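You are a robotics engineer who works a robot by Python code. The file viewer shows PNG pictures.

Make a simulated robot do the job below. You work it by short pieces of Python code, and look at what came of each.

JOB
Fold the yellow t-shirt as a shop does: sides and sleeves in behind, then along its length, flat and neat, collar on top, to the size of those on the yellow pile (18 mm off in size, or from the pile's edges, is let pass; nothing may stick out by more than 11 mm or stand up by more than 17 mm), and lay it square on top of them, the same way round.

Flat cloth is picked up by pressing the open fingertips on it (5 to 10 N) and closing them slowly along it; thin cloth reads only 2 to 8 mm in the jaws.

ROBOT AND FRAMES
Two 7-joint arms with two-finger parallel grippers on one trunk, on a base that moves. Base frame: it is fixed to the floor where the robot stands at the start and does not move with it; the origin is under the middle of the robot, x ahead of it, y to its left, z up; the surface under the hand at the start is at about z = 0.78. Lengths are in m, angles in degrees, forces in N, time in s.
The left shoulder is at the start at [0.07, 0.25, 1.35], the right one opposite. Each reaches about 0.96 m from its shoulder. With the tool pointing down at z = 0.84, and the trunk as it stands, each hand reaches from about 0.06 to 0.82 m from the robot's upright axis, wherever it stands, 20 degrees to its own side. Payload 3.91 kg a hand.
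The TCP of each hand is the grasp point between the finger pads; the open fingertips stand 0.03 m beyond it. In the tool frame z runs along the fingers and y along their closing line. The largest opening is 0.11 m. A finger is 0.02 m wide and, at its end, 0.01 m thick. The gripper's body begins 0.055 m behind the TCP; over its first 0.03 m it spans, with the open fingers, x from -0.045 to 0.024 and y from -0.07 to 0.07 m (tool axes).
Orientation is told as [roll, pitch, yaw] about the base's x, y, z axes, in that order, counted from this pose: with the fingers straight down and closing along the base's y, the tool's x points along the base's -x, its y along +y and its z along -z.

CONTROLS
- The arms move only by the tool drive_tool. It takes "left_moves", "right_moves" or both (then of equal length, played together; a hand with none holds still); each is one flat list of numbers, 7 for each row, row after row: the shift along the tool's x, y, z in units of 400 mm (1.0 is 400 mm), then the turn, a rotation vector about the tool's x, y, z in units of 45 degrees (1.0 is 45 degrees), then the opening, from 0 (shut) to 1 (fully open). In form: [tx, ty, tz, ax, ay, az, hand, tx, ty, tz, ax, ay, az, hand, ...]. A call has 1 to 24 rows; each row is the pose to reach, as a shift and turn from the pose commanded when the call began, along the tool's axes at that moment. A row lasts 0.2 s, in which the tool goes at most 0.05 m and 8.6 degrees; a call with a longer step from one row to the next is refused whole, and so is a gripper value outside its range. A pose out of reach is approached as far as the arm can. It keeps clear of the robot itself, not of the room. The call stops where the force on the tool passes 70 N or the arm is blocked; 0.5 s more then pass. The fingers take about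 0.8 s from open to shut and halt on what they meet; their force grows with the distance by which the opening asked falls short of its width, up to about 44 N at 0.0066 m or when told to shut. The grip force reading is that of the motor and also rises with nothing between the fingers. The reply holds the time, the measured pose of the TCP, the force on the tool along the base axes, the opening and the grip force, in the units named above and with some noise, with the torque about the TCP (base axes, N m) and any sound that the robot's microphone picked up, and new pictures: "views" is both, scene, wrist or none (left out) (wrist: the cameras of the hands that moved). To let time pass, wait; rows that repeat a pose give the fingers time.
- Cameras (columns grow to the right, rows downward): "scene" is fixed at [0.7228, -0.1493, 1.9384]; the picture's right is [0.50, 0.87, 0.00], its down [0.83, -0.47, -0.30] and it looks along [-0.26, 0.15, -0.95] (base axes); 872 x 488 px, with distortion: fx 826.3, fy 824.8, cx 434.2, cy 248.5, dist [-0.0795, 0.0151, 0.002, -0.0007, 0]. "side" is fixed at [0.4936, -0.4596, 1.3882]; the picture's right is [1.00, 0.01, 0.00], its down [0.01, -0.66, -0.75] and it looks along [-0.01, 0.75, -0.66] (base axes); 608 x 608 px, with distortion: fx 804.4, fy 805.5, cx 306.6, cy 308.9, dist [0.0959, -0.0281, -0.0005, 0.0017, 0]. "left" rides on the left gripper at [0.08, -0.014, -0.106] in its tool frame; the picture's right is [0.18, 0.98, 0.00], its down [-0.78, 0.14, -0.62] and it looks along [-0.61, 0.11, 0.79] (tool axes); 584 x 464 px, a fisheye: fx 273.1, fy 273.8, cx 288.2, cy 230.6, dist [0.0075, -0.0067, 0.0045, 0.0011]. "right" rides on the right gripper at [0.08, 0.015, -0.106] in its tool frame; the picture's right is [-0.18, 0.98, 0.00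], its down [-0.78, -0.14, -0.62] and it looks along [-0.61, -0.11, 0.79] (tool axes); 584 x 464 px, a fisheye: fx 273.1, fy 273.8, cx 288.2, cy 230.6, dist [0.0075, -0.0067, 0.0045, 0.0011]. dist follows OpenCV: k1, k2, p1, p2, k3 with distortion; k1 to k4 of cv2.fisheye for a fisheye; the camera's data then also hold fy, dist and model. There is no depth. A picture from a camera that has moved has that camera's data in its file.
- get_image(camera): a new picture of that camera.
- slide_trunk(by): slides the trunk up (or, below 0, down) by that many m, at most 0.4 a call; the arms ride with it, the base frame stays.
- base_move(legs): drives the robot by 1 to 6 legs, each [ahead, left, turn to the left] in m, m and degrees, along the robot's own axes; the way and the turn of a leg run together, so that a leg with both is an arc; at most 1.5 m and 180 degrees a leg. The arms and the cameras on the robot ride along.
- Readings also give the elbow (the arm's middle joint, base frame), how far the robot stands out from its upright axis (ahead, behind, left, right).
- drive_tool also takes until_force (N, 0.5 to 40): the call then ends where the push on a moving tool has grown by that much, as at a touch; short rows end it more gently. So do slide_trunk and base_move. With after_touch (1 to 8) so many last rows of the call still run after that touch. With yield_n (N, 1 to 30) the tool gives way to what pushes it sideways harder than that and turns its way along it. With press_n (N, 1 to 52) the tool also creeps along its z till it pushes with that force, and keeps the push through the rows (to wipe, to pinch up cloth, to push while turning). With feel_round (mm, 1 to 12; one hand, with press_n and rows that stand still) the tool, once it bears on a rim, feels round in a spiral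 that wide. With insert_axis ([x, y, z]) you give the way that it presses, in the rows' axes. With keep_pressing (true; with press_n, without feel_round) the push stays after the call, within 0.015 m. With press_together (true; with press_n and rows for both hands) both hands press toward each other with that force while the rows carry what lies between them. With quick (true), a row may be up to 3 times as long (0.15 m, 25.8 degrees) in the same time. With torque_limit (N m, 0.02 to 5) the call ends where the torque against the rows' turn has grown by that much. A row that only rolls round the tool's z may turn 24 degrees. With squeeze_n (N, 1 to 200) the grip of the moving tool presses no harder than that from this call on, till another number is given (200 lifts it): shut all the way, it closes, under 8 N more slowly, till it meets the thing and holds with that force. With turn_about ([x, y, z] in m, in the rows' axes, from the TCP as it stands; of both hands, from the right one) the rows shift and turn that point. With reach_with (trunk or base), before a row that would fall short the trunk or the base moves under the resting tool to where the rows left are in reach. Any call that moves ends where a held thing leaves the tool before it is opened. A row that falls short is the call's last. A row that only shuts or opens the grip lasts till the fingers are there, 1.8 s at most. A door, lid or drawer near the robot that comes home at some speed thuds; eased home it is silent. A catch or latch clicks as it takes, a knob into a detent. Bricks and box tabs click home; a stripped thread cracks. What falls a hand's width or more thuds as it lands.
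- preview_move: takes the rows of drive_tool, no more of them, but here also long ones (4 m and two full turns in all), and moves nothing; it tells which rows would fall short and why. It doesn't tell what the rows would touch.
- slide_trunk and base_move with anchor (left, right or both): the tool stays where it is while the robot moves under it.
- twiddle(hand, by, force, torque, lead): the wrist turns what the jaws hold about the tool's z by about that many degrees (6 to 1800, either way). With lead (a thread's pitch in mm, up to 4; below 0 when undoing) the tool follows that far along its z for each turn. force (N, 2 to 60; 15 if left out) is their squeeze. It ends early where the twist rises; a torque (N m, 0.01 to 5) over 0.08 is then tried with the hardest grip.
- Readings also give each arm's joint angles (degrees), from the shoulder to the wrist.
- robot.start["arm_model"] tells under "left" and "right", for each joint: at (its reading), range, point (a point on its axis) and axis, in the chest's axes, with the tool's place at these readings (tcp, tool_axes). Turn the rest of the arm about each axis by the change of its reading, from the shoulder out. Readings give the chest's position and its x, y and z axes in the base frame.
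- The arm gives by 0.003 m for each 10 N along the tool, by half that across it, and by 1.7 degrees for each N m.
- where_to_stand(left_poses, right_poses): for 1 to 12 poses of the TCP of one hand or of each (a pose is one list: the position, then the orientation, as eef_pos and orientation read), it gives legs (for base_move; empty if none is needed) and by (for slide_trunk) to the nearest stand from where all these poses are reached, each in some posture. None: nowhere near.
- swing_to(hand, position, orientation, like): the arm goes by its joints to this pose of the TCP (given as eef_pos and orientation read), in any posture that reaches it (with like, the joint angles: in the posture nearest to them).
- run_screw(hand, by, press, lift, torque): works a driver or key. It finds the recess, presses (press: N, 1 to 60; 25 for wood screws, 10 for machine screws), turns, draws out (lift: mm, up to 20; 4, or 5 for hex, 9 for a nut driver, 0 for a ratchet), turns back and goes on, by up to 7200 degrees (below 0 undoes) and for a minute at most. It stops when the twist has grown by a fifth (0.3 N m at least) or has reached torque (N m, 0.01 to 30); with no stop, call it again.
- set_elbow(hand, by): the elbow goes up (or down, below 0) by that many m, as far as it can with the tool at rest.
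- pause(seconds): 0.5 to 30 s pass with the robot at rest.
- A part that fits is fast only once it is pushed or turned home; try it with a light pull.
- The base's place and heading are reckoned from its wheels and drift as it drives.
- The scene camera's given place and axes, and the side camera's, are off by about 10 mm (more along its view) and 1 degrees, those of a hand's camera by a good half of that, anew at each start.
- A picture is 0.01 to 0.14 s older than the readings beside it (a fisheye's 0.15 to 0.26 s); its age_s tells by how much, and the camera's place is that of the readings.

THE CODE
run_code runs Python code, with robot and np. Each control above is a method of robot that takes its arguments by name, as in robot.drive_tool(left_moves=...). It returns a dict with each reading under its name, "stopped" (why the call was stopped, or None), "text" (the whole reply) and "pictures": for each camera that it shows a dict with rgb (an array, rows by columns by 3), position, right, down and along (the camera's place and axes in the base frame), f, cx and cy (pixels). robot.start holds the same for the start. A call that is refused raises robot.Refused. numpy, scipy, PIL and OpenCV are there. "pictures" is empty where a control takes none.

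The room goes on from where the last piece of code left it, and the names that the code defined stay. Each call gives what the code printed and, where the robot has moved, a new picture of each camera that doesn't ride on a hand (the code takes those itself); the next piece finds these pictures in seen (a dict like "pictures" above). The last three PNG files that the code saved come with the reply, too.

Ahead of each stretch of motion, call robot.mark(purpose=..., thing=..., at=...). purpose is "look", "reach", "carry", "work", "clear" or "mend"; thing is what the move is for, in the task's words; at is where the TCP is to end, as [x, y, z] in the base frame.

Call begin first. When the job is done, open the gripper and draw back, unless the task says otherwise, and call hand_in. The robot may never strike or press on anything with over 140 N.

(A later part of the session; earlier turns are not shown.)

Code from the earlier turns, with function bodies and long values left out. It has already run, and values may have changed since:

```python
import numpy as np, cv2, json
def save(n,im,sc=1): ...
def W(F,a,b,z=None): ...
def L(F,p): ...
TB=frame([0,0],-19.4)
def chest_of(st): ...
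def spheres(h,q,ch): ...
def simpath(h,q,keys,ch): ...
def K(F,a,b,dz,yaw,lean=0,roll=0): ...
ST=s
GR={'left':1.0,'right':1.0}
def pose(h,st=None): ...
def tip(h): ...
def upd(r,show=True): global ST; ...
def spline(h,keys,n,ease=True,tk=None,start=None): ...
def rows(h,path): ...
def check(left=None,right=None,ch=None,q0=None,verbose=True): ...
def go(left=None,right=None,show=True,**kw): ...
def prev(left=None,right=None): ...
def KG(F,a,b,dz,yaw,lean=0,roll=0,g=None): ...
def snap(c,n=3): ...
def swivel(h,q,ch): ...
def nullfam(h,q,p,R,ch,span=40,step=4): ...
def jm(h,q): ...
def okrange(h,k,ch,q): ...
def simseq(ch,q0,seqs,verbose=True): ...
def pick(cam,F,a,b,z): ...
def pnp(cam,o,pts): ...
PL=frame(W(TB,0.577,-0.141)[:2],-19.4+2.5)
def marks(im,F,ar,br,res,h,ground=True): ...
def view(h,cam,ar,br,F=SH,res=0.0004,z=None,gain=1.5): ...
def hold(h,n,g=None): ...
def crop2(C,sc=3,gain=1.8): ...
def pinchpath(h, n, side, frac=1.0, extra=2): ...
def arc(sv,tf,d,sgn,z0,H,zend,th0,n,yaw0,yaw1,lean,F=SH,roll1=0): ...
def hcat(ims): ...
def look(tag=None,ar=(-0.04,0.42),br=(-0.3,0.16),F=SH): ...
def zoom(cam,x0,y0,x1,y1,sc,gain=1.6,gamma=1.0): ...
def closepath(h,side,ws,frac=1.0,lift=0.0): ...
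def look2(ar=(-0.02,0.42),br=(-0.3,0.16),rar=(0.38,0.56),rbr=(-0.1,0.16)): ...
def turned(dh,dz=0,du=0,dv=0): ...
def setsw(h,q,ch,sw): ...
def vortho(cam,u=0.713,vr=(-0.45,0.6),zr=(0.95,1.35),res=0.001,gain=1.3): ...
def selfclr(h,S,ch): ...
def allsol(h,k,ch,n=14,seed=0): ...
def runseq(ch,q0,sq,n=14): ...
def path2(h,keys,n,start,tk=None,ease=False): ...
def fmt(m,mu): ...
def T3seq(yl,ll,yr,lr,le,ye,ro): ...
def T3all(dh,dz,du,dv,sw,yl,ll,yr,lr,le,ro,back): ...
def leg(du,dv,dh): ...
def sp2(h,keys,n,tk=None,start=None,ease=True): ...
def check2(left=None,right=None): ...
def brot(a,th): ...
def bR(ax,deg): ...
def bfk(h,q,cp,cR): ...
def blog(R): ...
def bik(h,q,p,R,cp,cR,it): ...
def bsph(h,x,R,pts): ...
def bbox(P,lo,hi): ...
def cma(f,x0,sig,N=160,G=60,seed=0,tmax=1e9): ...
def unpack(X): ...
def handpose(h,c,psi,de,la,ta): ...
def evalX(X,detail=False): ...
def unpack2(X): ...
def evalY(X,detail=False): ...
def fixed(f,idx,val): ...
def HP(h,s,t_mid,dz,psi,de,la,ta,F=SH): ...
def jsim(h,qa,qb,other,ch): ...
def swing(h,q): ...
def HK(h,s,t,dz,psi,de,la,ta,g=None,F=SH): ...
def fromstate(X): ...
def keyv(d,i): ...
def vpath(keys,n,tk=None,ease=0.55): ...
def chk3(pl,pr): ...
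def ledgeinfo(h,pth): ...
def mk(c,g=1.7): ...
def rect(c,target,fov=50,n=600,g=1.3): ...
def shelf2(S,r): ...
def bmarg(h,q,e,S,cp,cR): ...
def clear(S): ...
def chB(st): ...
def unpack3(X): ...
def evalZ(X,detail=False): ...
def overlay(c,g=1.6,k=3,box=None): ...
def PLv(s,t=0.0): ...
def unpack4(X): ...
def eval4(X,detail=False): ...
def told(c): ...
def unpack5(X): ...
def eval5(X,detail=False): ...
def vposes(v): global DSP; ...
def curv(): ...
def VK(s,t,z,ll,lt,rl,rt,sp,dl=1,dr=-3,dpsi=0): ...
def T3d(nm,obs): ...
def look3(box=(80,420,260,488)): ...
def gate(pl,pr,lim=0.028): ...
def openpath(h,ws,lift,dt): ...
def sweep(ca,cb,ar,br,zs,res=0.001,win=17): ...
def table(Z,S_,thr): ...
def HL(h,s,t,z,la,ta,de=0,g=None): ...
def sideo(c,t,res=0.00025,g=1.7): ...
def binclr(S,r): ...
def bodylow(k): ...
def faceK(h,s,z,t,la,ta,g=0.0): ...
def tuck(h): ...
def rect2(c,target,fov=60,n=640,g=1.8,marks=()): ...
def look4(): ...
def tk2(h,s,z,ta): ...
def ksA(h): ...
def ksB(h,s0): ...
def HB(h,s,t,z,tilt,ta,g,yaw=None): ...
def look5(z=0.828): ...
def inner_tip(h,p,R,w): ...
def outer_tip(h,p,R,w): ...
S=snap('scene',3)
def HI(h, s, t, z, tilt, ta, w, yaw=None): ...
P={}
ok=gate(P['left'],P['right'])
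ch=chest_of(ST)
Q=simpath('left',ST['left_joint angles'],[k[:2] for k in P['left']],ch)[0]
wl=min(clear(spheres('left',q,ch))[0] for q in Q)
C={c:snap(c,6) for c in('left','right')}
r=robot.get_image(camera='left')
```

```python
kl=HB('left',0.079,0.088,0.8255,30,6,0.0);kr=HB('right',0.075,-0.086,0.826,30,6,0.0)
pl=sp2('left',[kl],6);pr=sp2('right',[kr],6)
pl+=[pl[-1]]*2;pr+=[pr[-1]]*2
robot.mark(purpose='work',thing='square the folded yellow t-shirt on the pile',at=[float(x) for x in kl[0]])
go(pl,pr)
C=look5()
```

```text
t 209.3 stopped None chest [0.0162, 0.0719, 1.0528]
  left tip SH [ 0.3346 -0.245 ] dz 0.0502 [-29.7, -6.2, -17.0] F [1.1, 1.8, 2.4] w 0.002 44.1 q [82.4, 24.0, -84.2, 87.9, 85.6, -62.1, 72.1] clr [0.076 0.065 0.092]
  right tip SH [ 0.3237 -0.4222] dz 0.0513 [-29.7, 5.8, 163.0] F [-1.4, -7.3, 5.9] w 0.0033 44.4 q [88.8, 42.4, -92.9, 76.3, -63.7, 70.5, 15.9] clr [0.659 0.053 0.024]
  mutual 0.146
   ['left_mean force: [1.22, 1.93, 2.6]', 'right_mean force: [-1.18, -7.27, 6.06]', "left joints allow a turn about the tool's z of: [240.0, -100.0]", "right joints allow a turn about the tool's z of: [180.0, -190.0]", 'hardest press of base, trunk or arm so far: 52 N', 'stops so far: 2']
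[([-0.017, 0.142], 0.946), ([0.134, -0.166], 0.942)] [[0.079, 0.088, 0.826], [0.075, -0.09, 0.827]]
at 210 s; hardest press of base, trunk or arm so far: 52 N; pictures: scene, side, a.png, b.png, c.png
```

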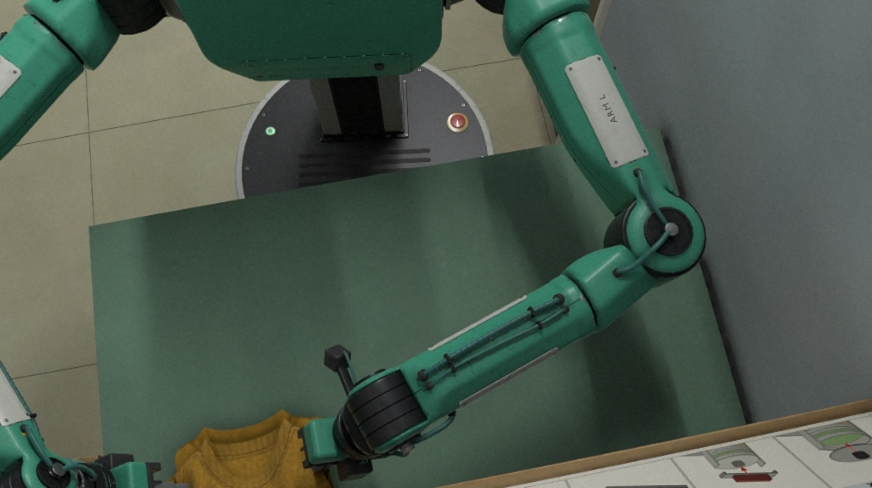

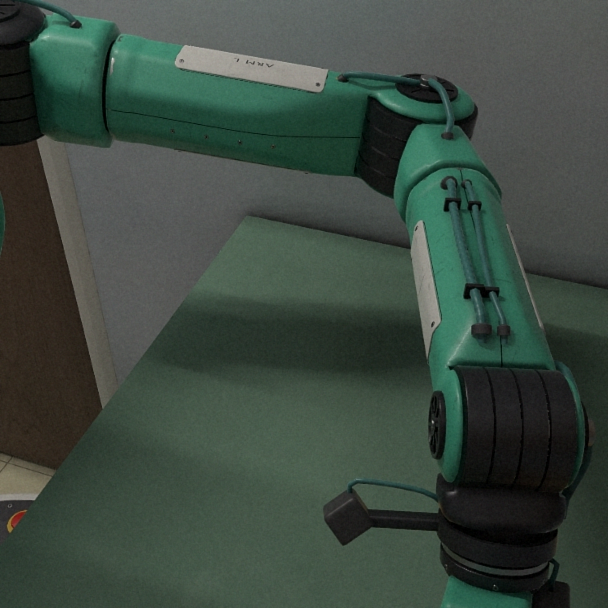

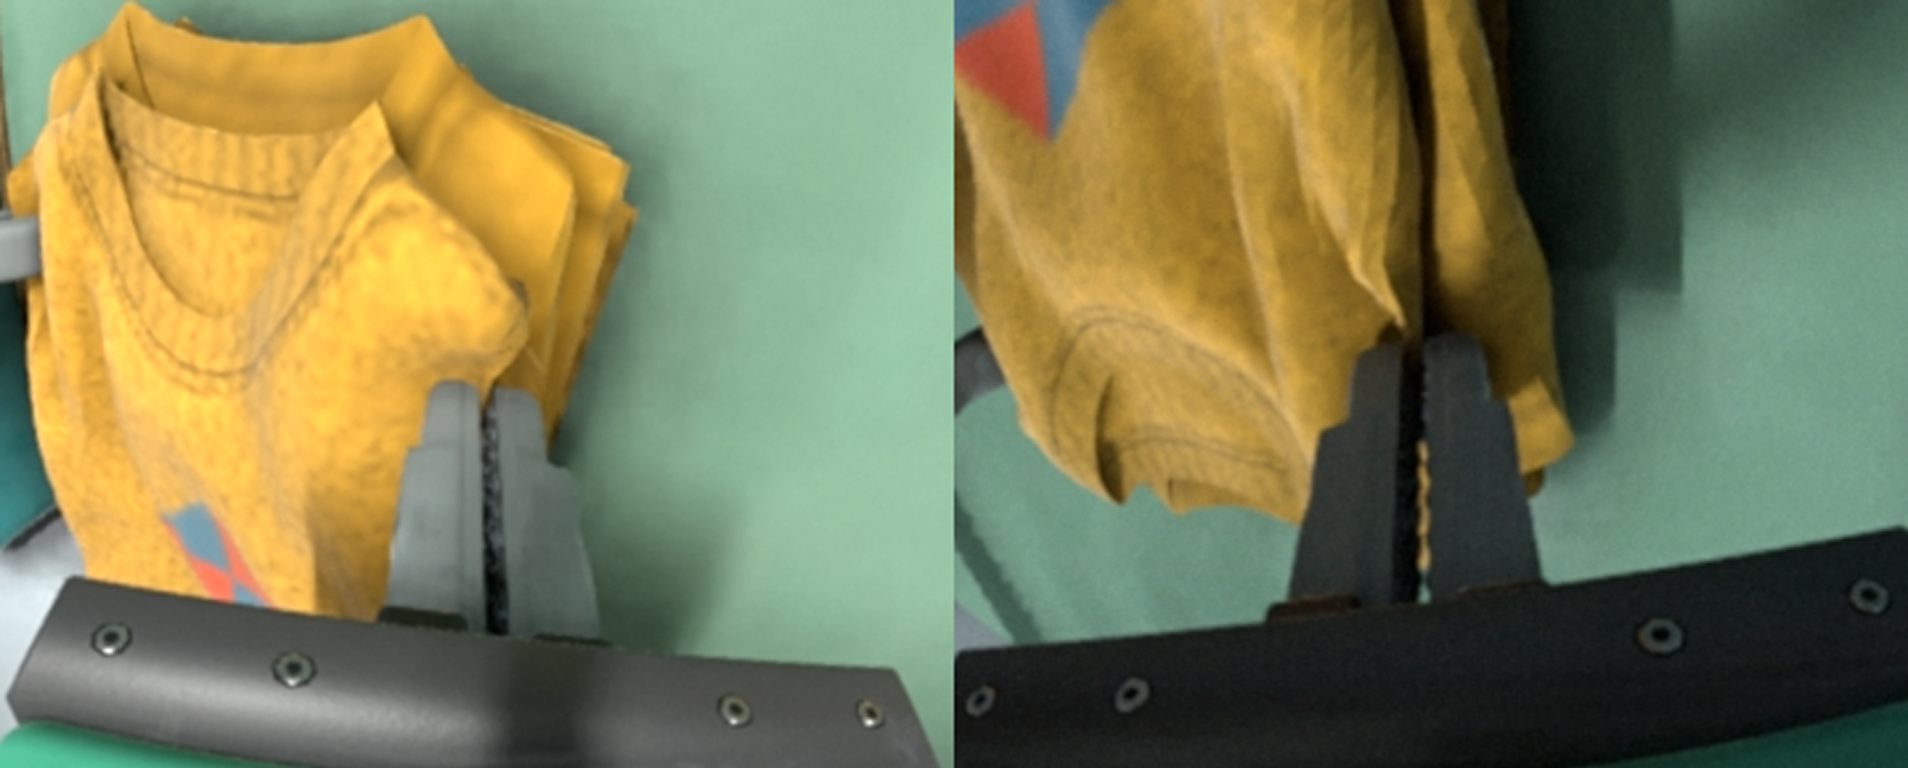

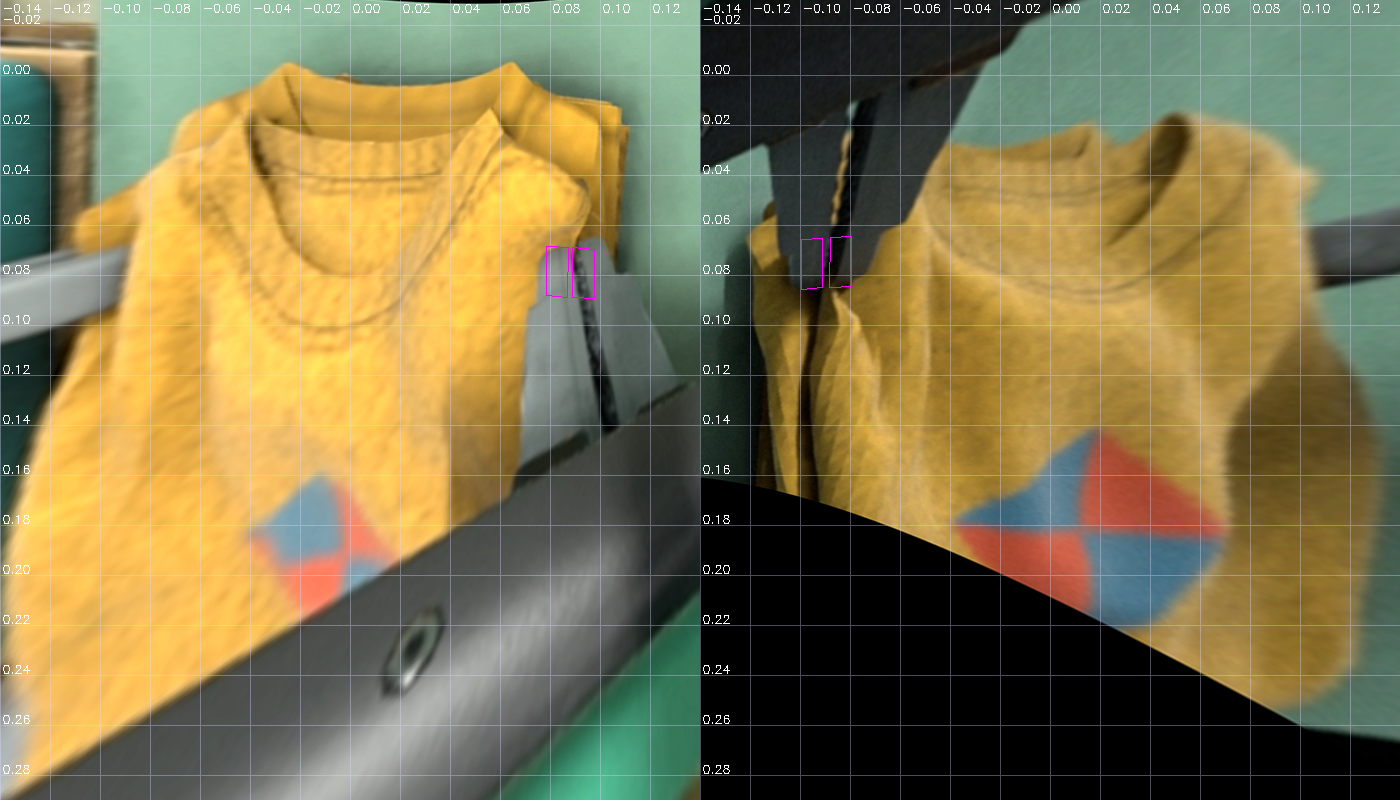

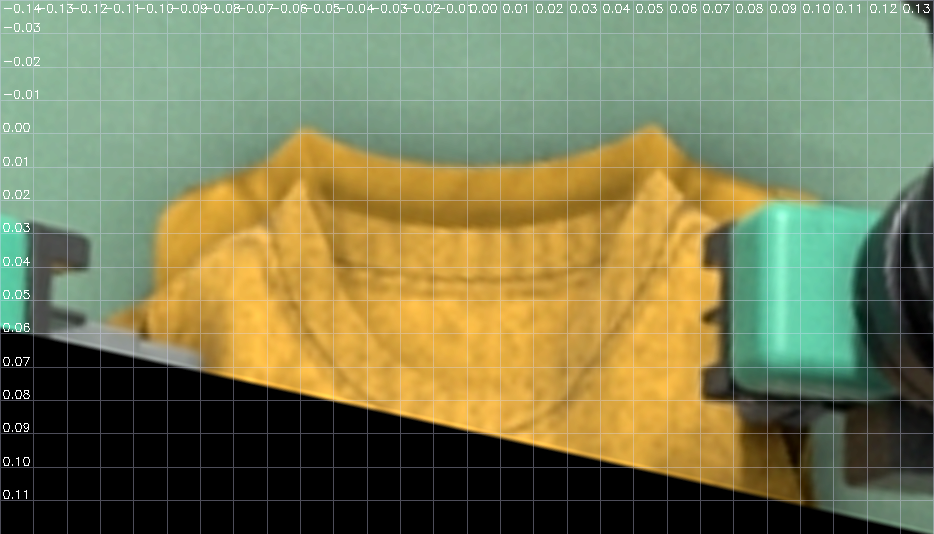

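```python
def dPL(ds,dt,dz): return np.array([*(ds*PL['e1']+dt*PL['e2']),dz])
def rel(h,steps,g=None):
    p,R=pose(h);return [(p+dPL(*d),R,GR[h]*0.11 if g is None else g) for d in steps]
f=np.array([0,0,0.1,0.3,0.55,0.8,1,1,1])
pl=rel('left',[(-0.010*x,0,0.0) for x in f])
pr=rel('right',[(-0.010*x,0,0.0022*min(1,(i+1)/2)) for i,x in enumerate(f)])
robot.mark(purpose='work',thing='square the folded yellow t-shirt on the pile',at=[float(x) for x in pl[-1][0]])
go(pl,pr)
C=look5()
```

```text
t 212.2 stopped None chest [0.0166, 0.0722, 1.0527]
  left tip SH [ 0.325  -0.2445] dz 0.0502 [-29.9, -6.2, -16.9] F [1.7, -0.5, 2.9] w 0.002 43.8 q [82.3, 24.5, -84.3, 89.9, 84.7, -62.0, 73.8] clr [0.072 0.072 0.091]
  right tip SH [ 0.3146 -0.4181] dz 0.0531 [-30.0, 5.9, 163.1] F [2.5, -1.7, 4.2] w 0.0033 44.1 q [88.8, 43.8, -92.7, 78.9, -63.8, 69.9, 17.0] clr [0.658 0.059 0.027]
  mutual 0.145
   ['left_mean force: [1.64, -0.52, 2.61]', 'right_mean force: [2.32, -1.78, 4.04]', "left joints allow a turn about the tool's z of: [240.0, -100.0]", "right joints allow a turn about the tool's z of: [180.0, -190.0]", 'hardest press of base, trunk or arm so far: 52 N', 'stops so far: 2']
[([-0.026, 0.142], 0.946), ([0.124, -0.163], 0.943)] [[0.069, 0.088, 0.826], [0.066, -0.086, 0.829]]
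at 212 s; hardest press of base, trunk or arm so far: 52 N; pictures: scene, side, a.png, b.png, c.png
```

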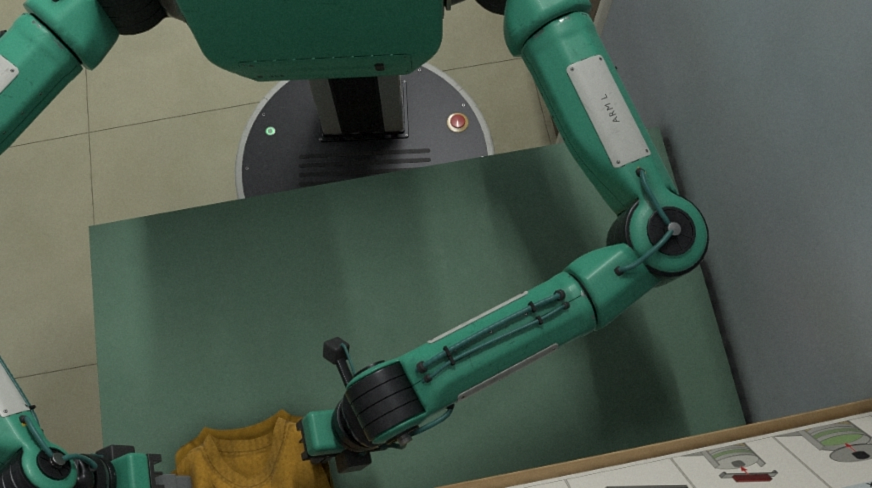

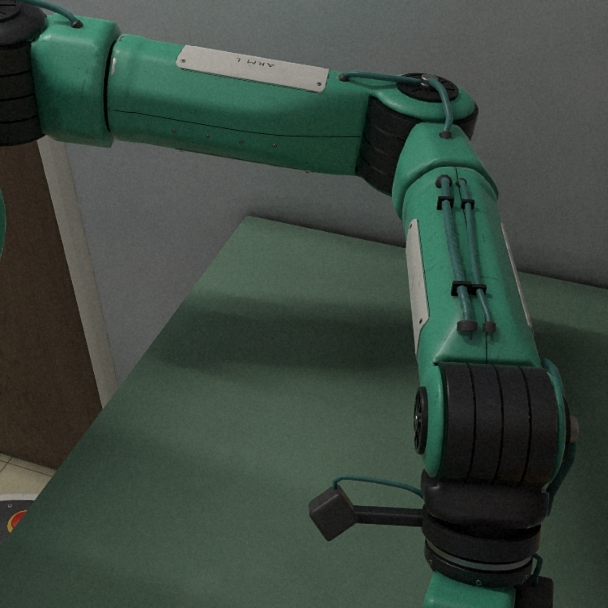

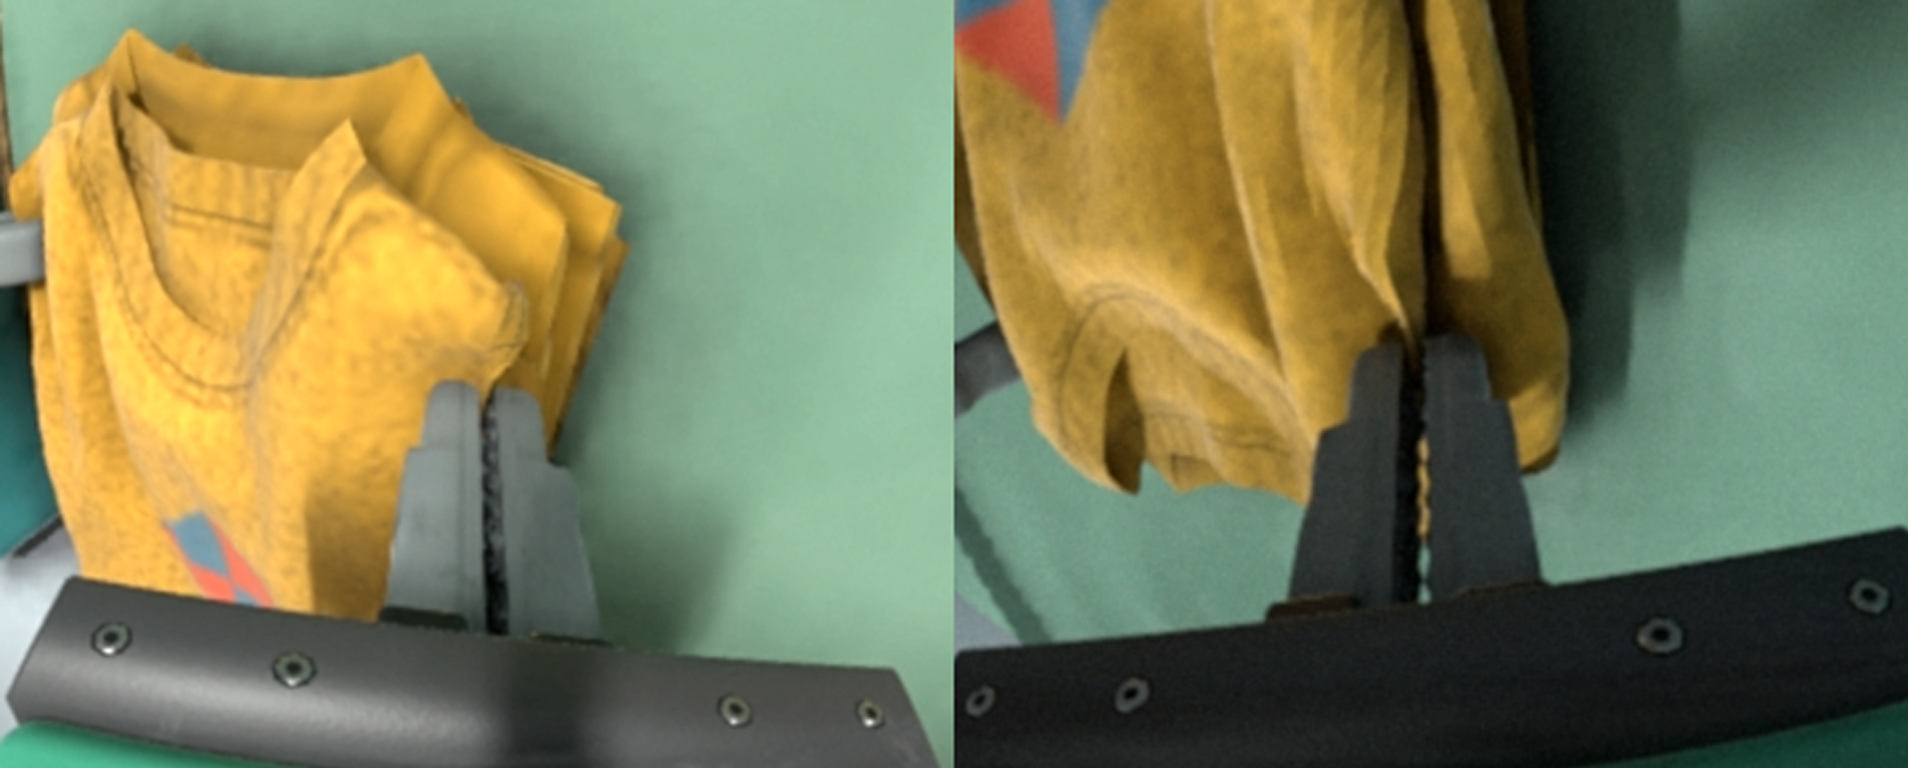

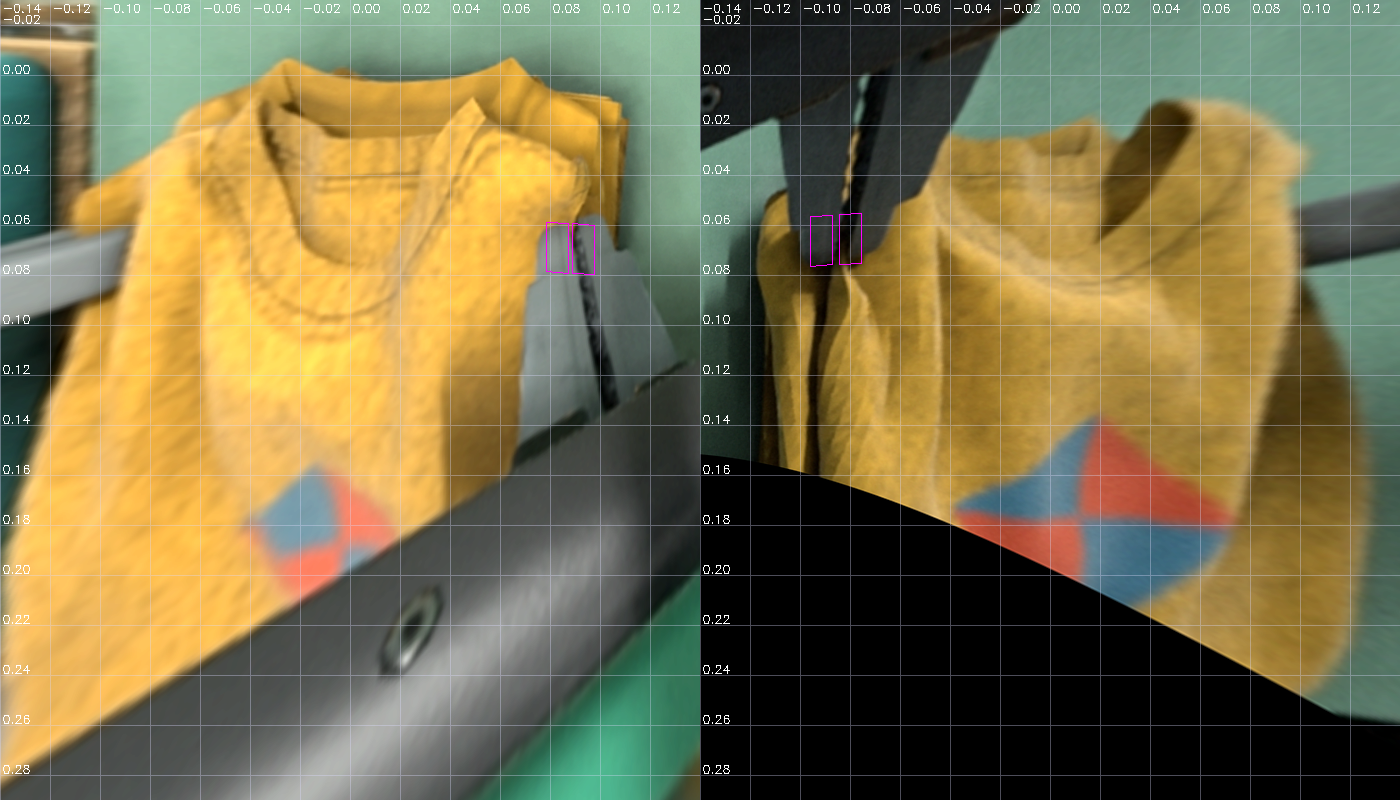

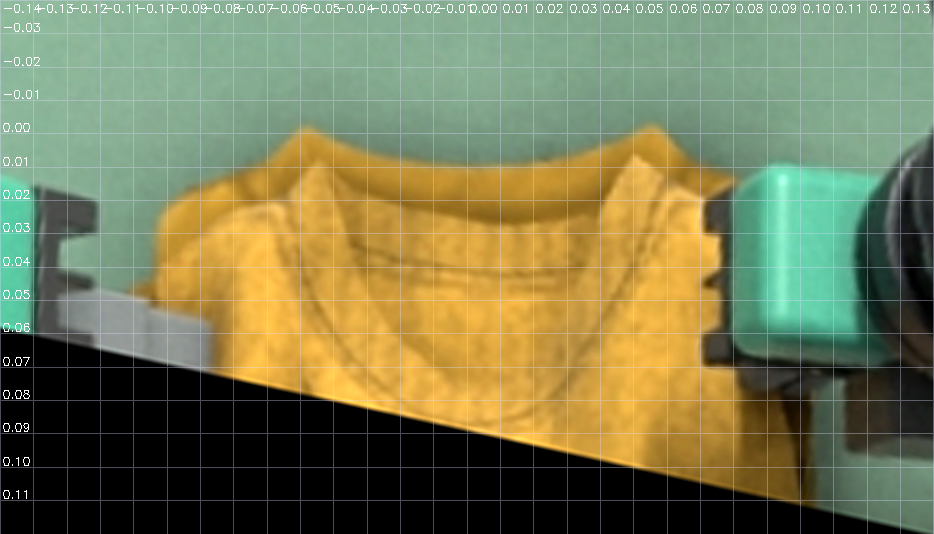

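```python
f=np.array([0.1,0.3,0.55,0.8,1,1,1])
pl=rel('left',[(-0.013*x,0.0,0.0) for x in f])
pr=rel('right',[(-0.013*x,0.004*x,0.0003*x) for i,x in enumerate(f)])
robot.mark(purpose='work',thing='square the folded yellow t-shirt on the pile',at=[float(x) for x in pl[-1][0]])
go(pl,pr)
C=look5()
```

```text
t 213.7 stopped None chest [0.0165, 0.0722, 1.0527]
  left tip SH [ 0.3126 -0.2439] dz 0.0502 [-29.9, -6.2, -16.9] F [1.9, -0.7, 3.1] w 0.002 44.0 q [82.2, 25.0, -84.4, 92.4, 83.7, -62.0, 76.0] clr [0.068 0.082 0.092]
  right tip SH [ 0.3017 -0.4134] dz 0.0525 [-30.0, 5.9, 163.1] F [1.6, -1.1, 2.5] w 0.0033 44.1 q [88.8, 45.3, -92.9, 82.2, -64.5, 69.0, 18.7] clr [0.658 0.07  0.028]
  mutual 0.141
   ['left_mean force: [1.85, -0.7, 2.93]', 'right_mean force: [1.73, -1.15, 2.73]', "left joints allow a turn about the tool's z of: [240.0, -100.0]", "right joints allow a turn about the tool's z of: [180.0, -190.0]", 'hardest press of base, trunk or arm so far: 52 N', 'stops so far: 2']
[([-0.039, 0.142], 0.946), ([0.111, -0.158], 0.943)] [[0.057, 0.088, 0.826], [0.053, -0.082, 0.828]]
at 214 s; hardest press of base, trunk or arm so far: 52 N; pictures: scene, side, a.png, b.png, c.png
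```

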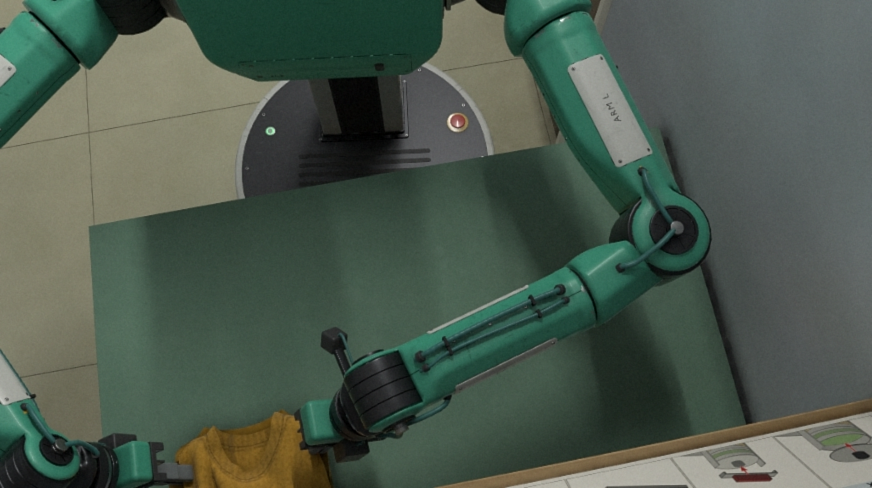

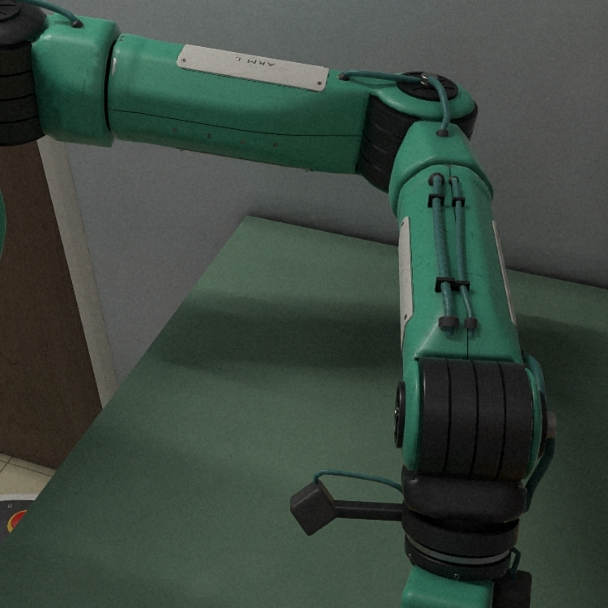

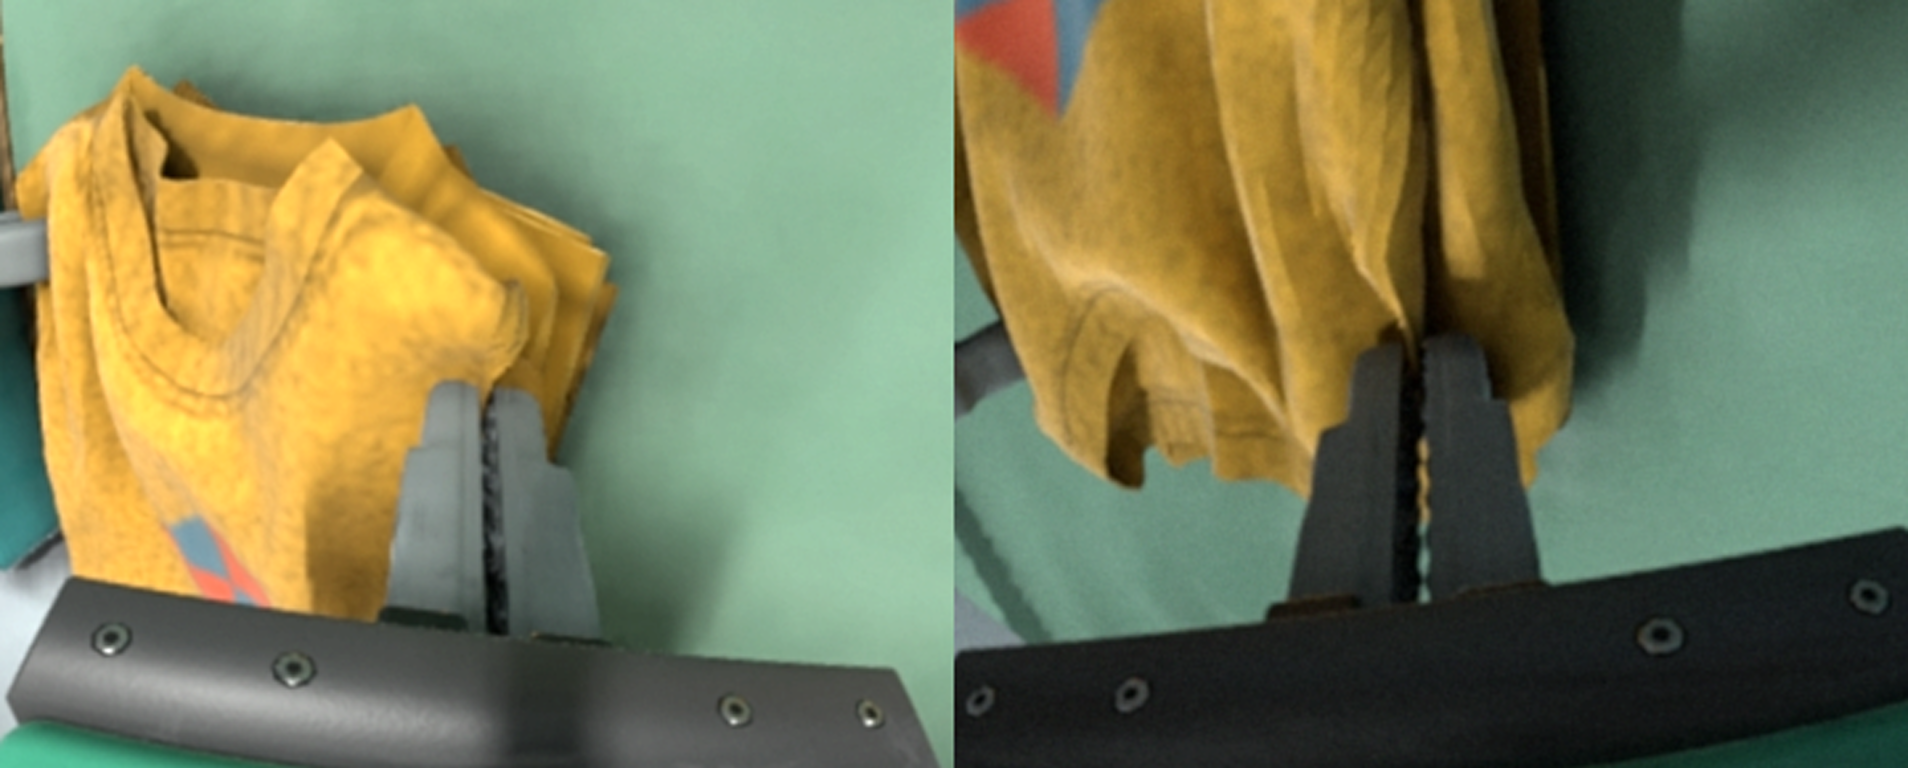

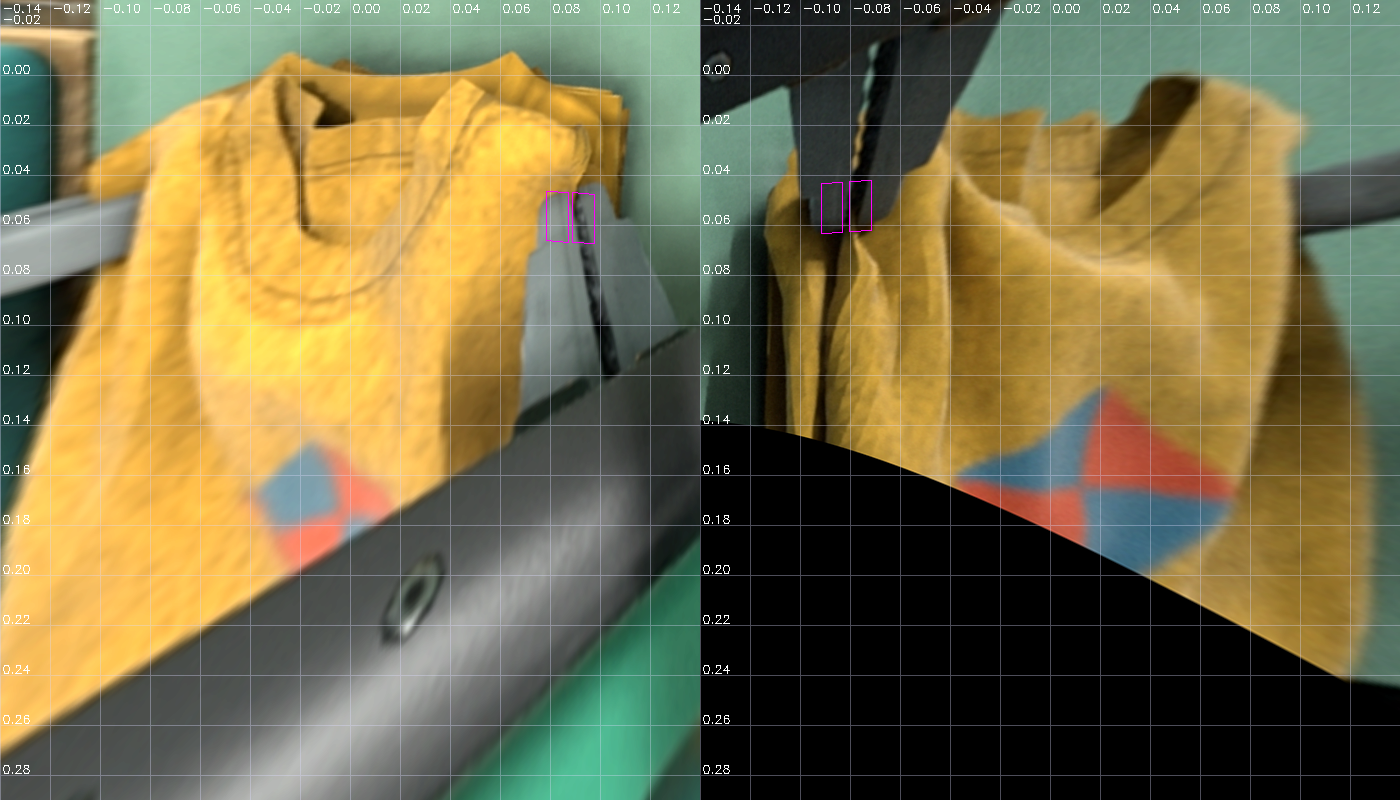

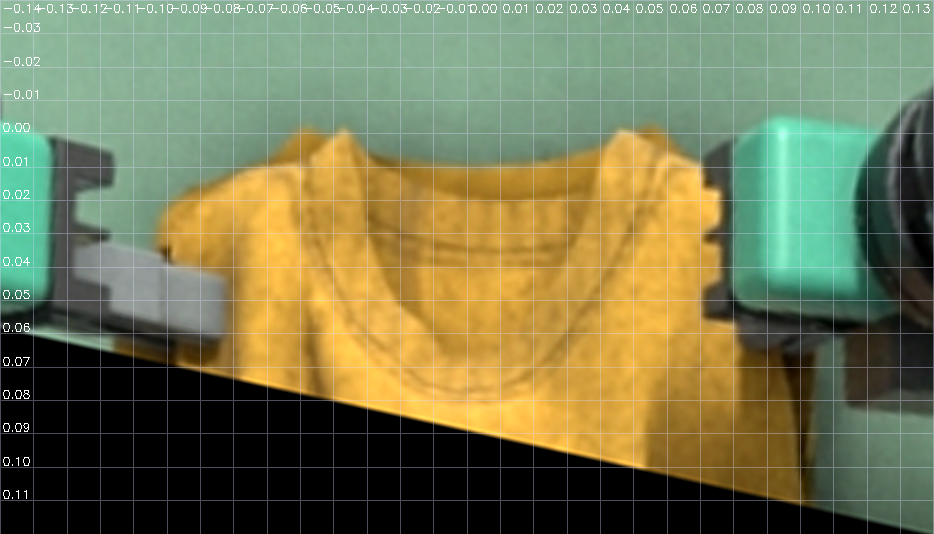

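```python
kl=[HB('left',0.057,0.089,0.8365,28,6,0.0),HB('left',0.057,0.101,0.838,22,6,0.0),HB('left',0.059,0.098,0.8315,18,6,0.0)]
kr=[HB('right',0.053,-0.083,0.838,28,6,0.0),HB('right',0.053,-0.097,0.839,22,6,0.0),HB('right',0.055,-0.092,0.833,18,6,0.0)]
pl=sp2('left',kl,12);pr=sp2('right',kr,12)
chk3(pl,pr)
if gate(pl,pr):
    robot.mark(purpose='work',thing='smooth the top layer of the folded yellow t-shirt',at=[float(x) for x in pl[-1][0]])
    go(pl,pr)
    C=look5()
```

```text
left step 0.004 1.9 err 0.000 wall/ledge/table [0.071 0.065 0.091] q [ 87.  20. -88.  88.  85. -72.  77.]
right step 0.005 1.9 err 0.000 wall/ledge/table [0.658 0.055 0.028] q [ 94.  43. -97.  83. -73.  72.  26.]
mutual 0.113
   left jm 42 el 87 self 0.089 dq 1
   right jm 43 el 81 self 0.126 dq 1
   side cam 0.293
shelf 0.055 joint margin 43
t 216.5 stopped None chest [0.0165, 0.0722, 1.0504]
  left tip SH [ 0.315  -0.2351] dz 0.0549 [-17.9, -5.8, -16.9] F [0.2, 0.2, 0.1] w 0.002 44.0 q [87.7, 20.6, -88.1, 88.5, 85.5, -72.2, 78.3] clr [0.099 0.067 0.112]
  right tip SH [ 0.3031 -0.4235] dz 0.0560 [-17.9, 6.1, 163.4] F [-0.1, -0.7, 1.2] w 0.0033 44.6 q [93.9, 43.3, -97.1, 84.6, -73.7, 71.9, 26.2] clr [0.658 0.059 0.049]
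  mutual 0.112
   ["left joints allow a turn about the tool's z of: [250.0, -90.0]", "right joints allow a turn about the tool's z of: [150.0, -200.0]", 'hardest press of base, trunk or arm so far: 52 N', 'stops so far: 2']
[([-0.037, 0.123], 0.96), ([0.111, -0.144], 0.96)] [[0.059, 0.097, 0.831], [0.054, -0.092, 0.832]]
at 218 s; hardest press of base, trunk or arm so far: 52 N; pictures: scene, side, a.png, b.png, c.png
```

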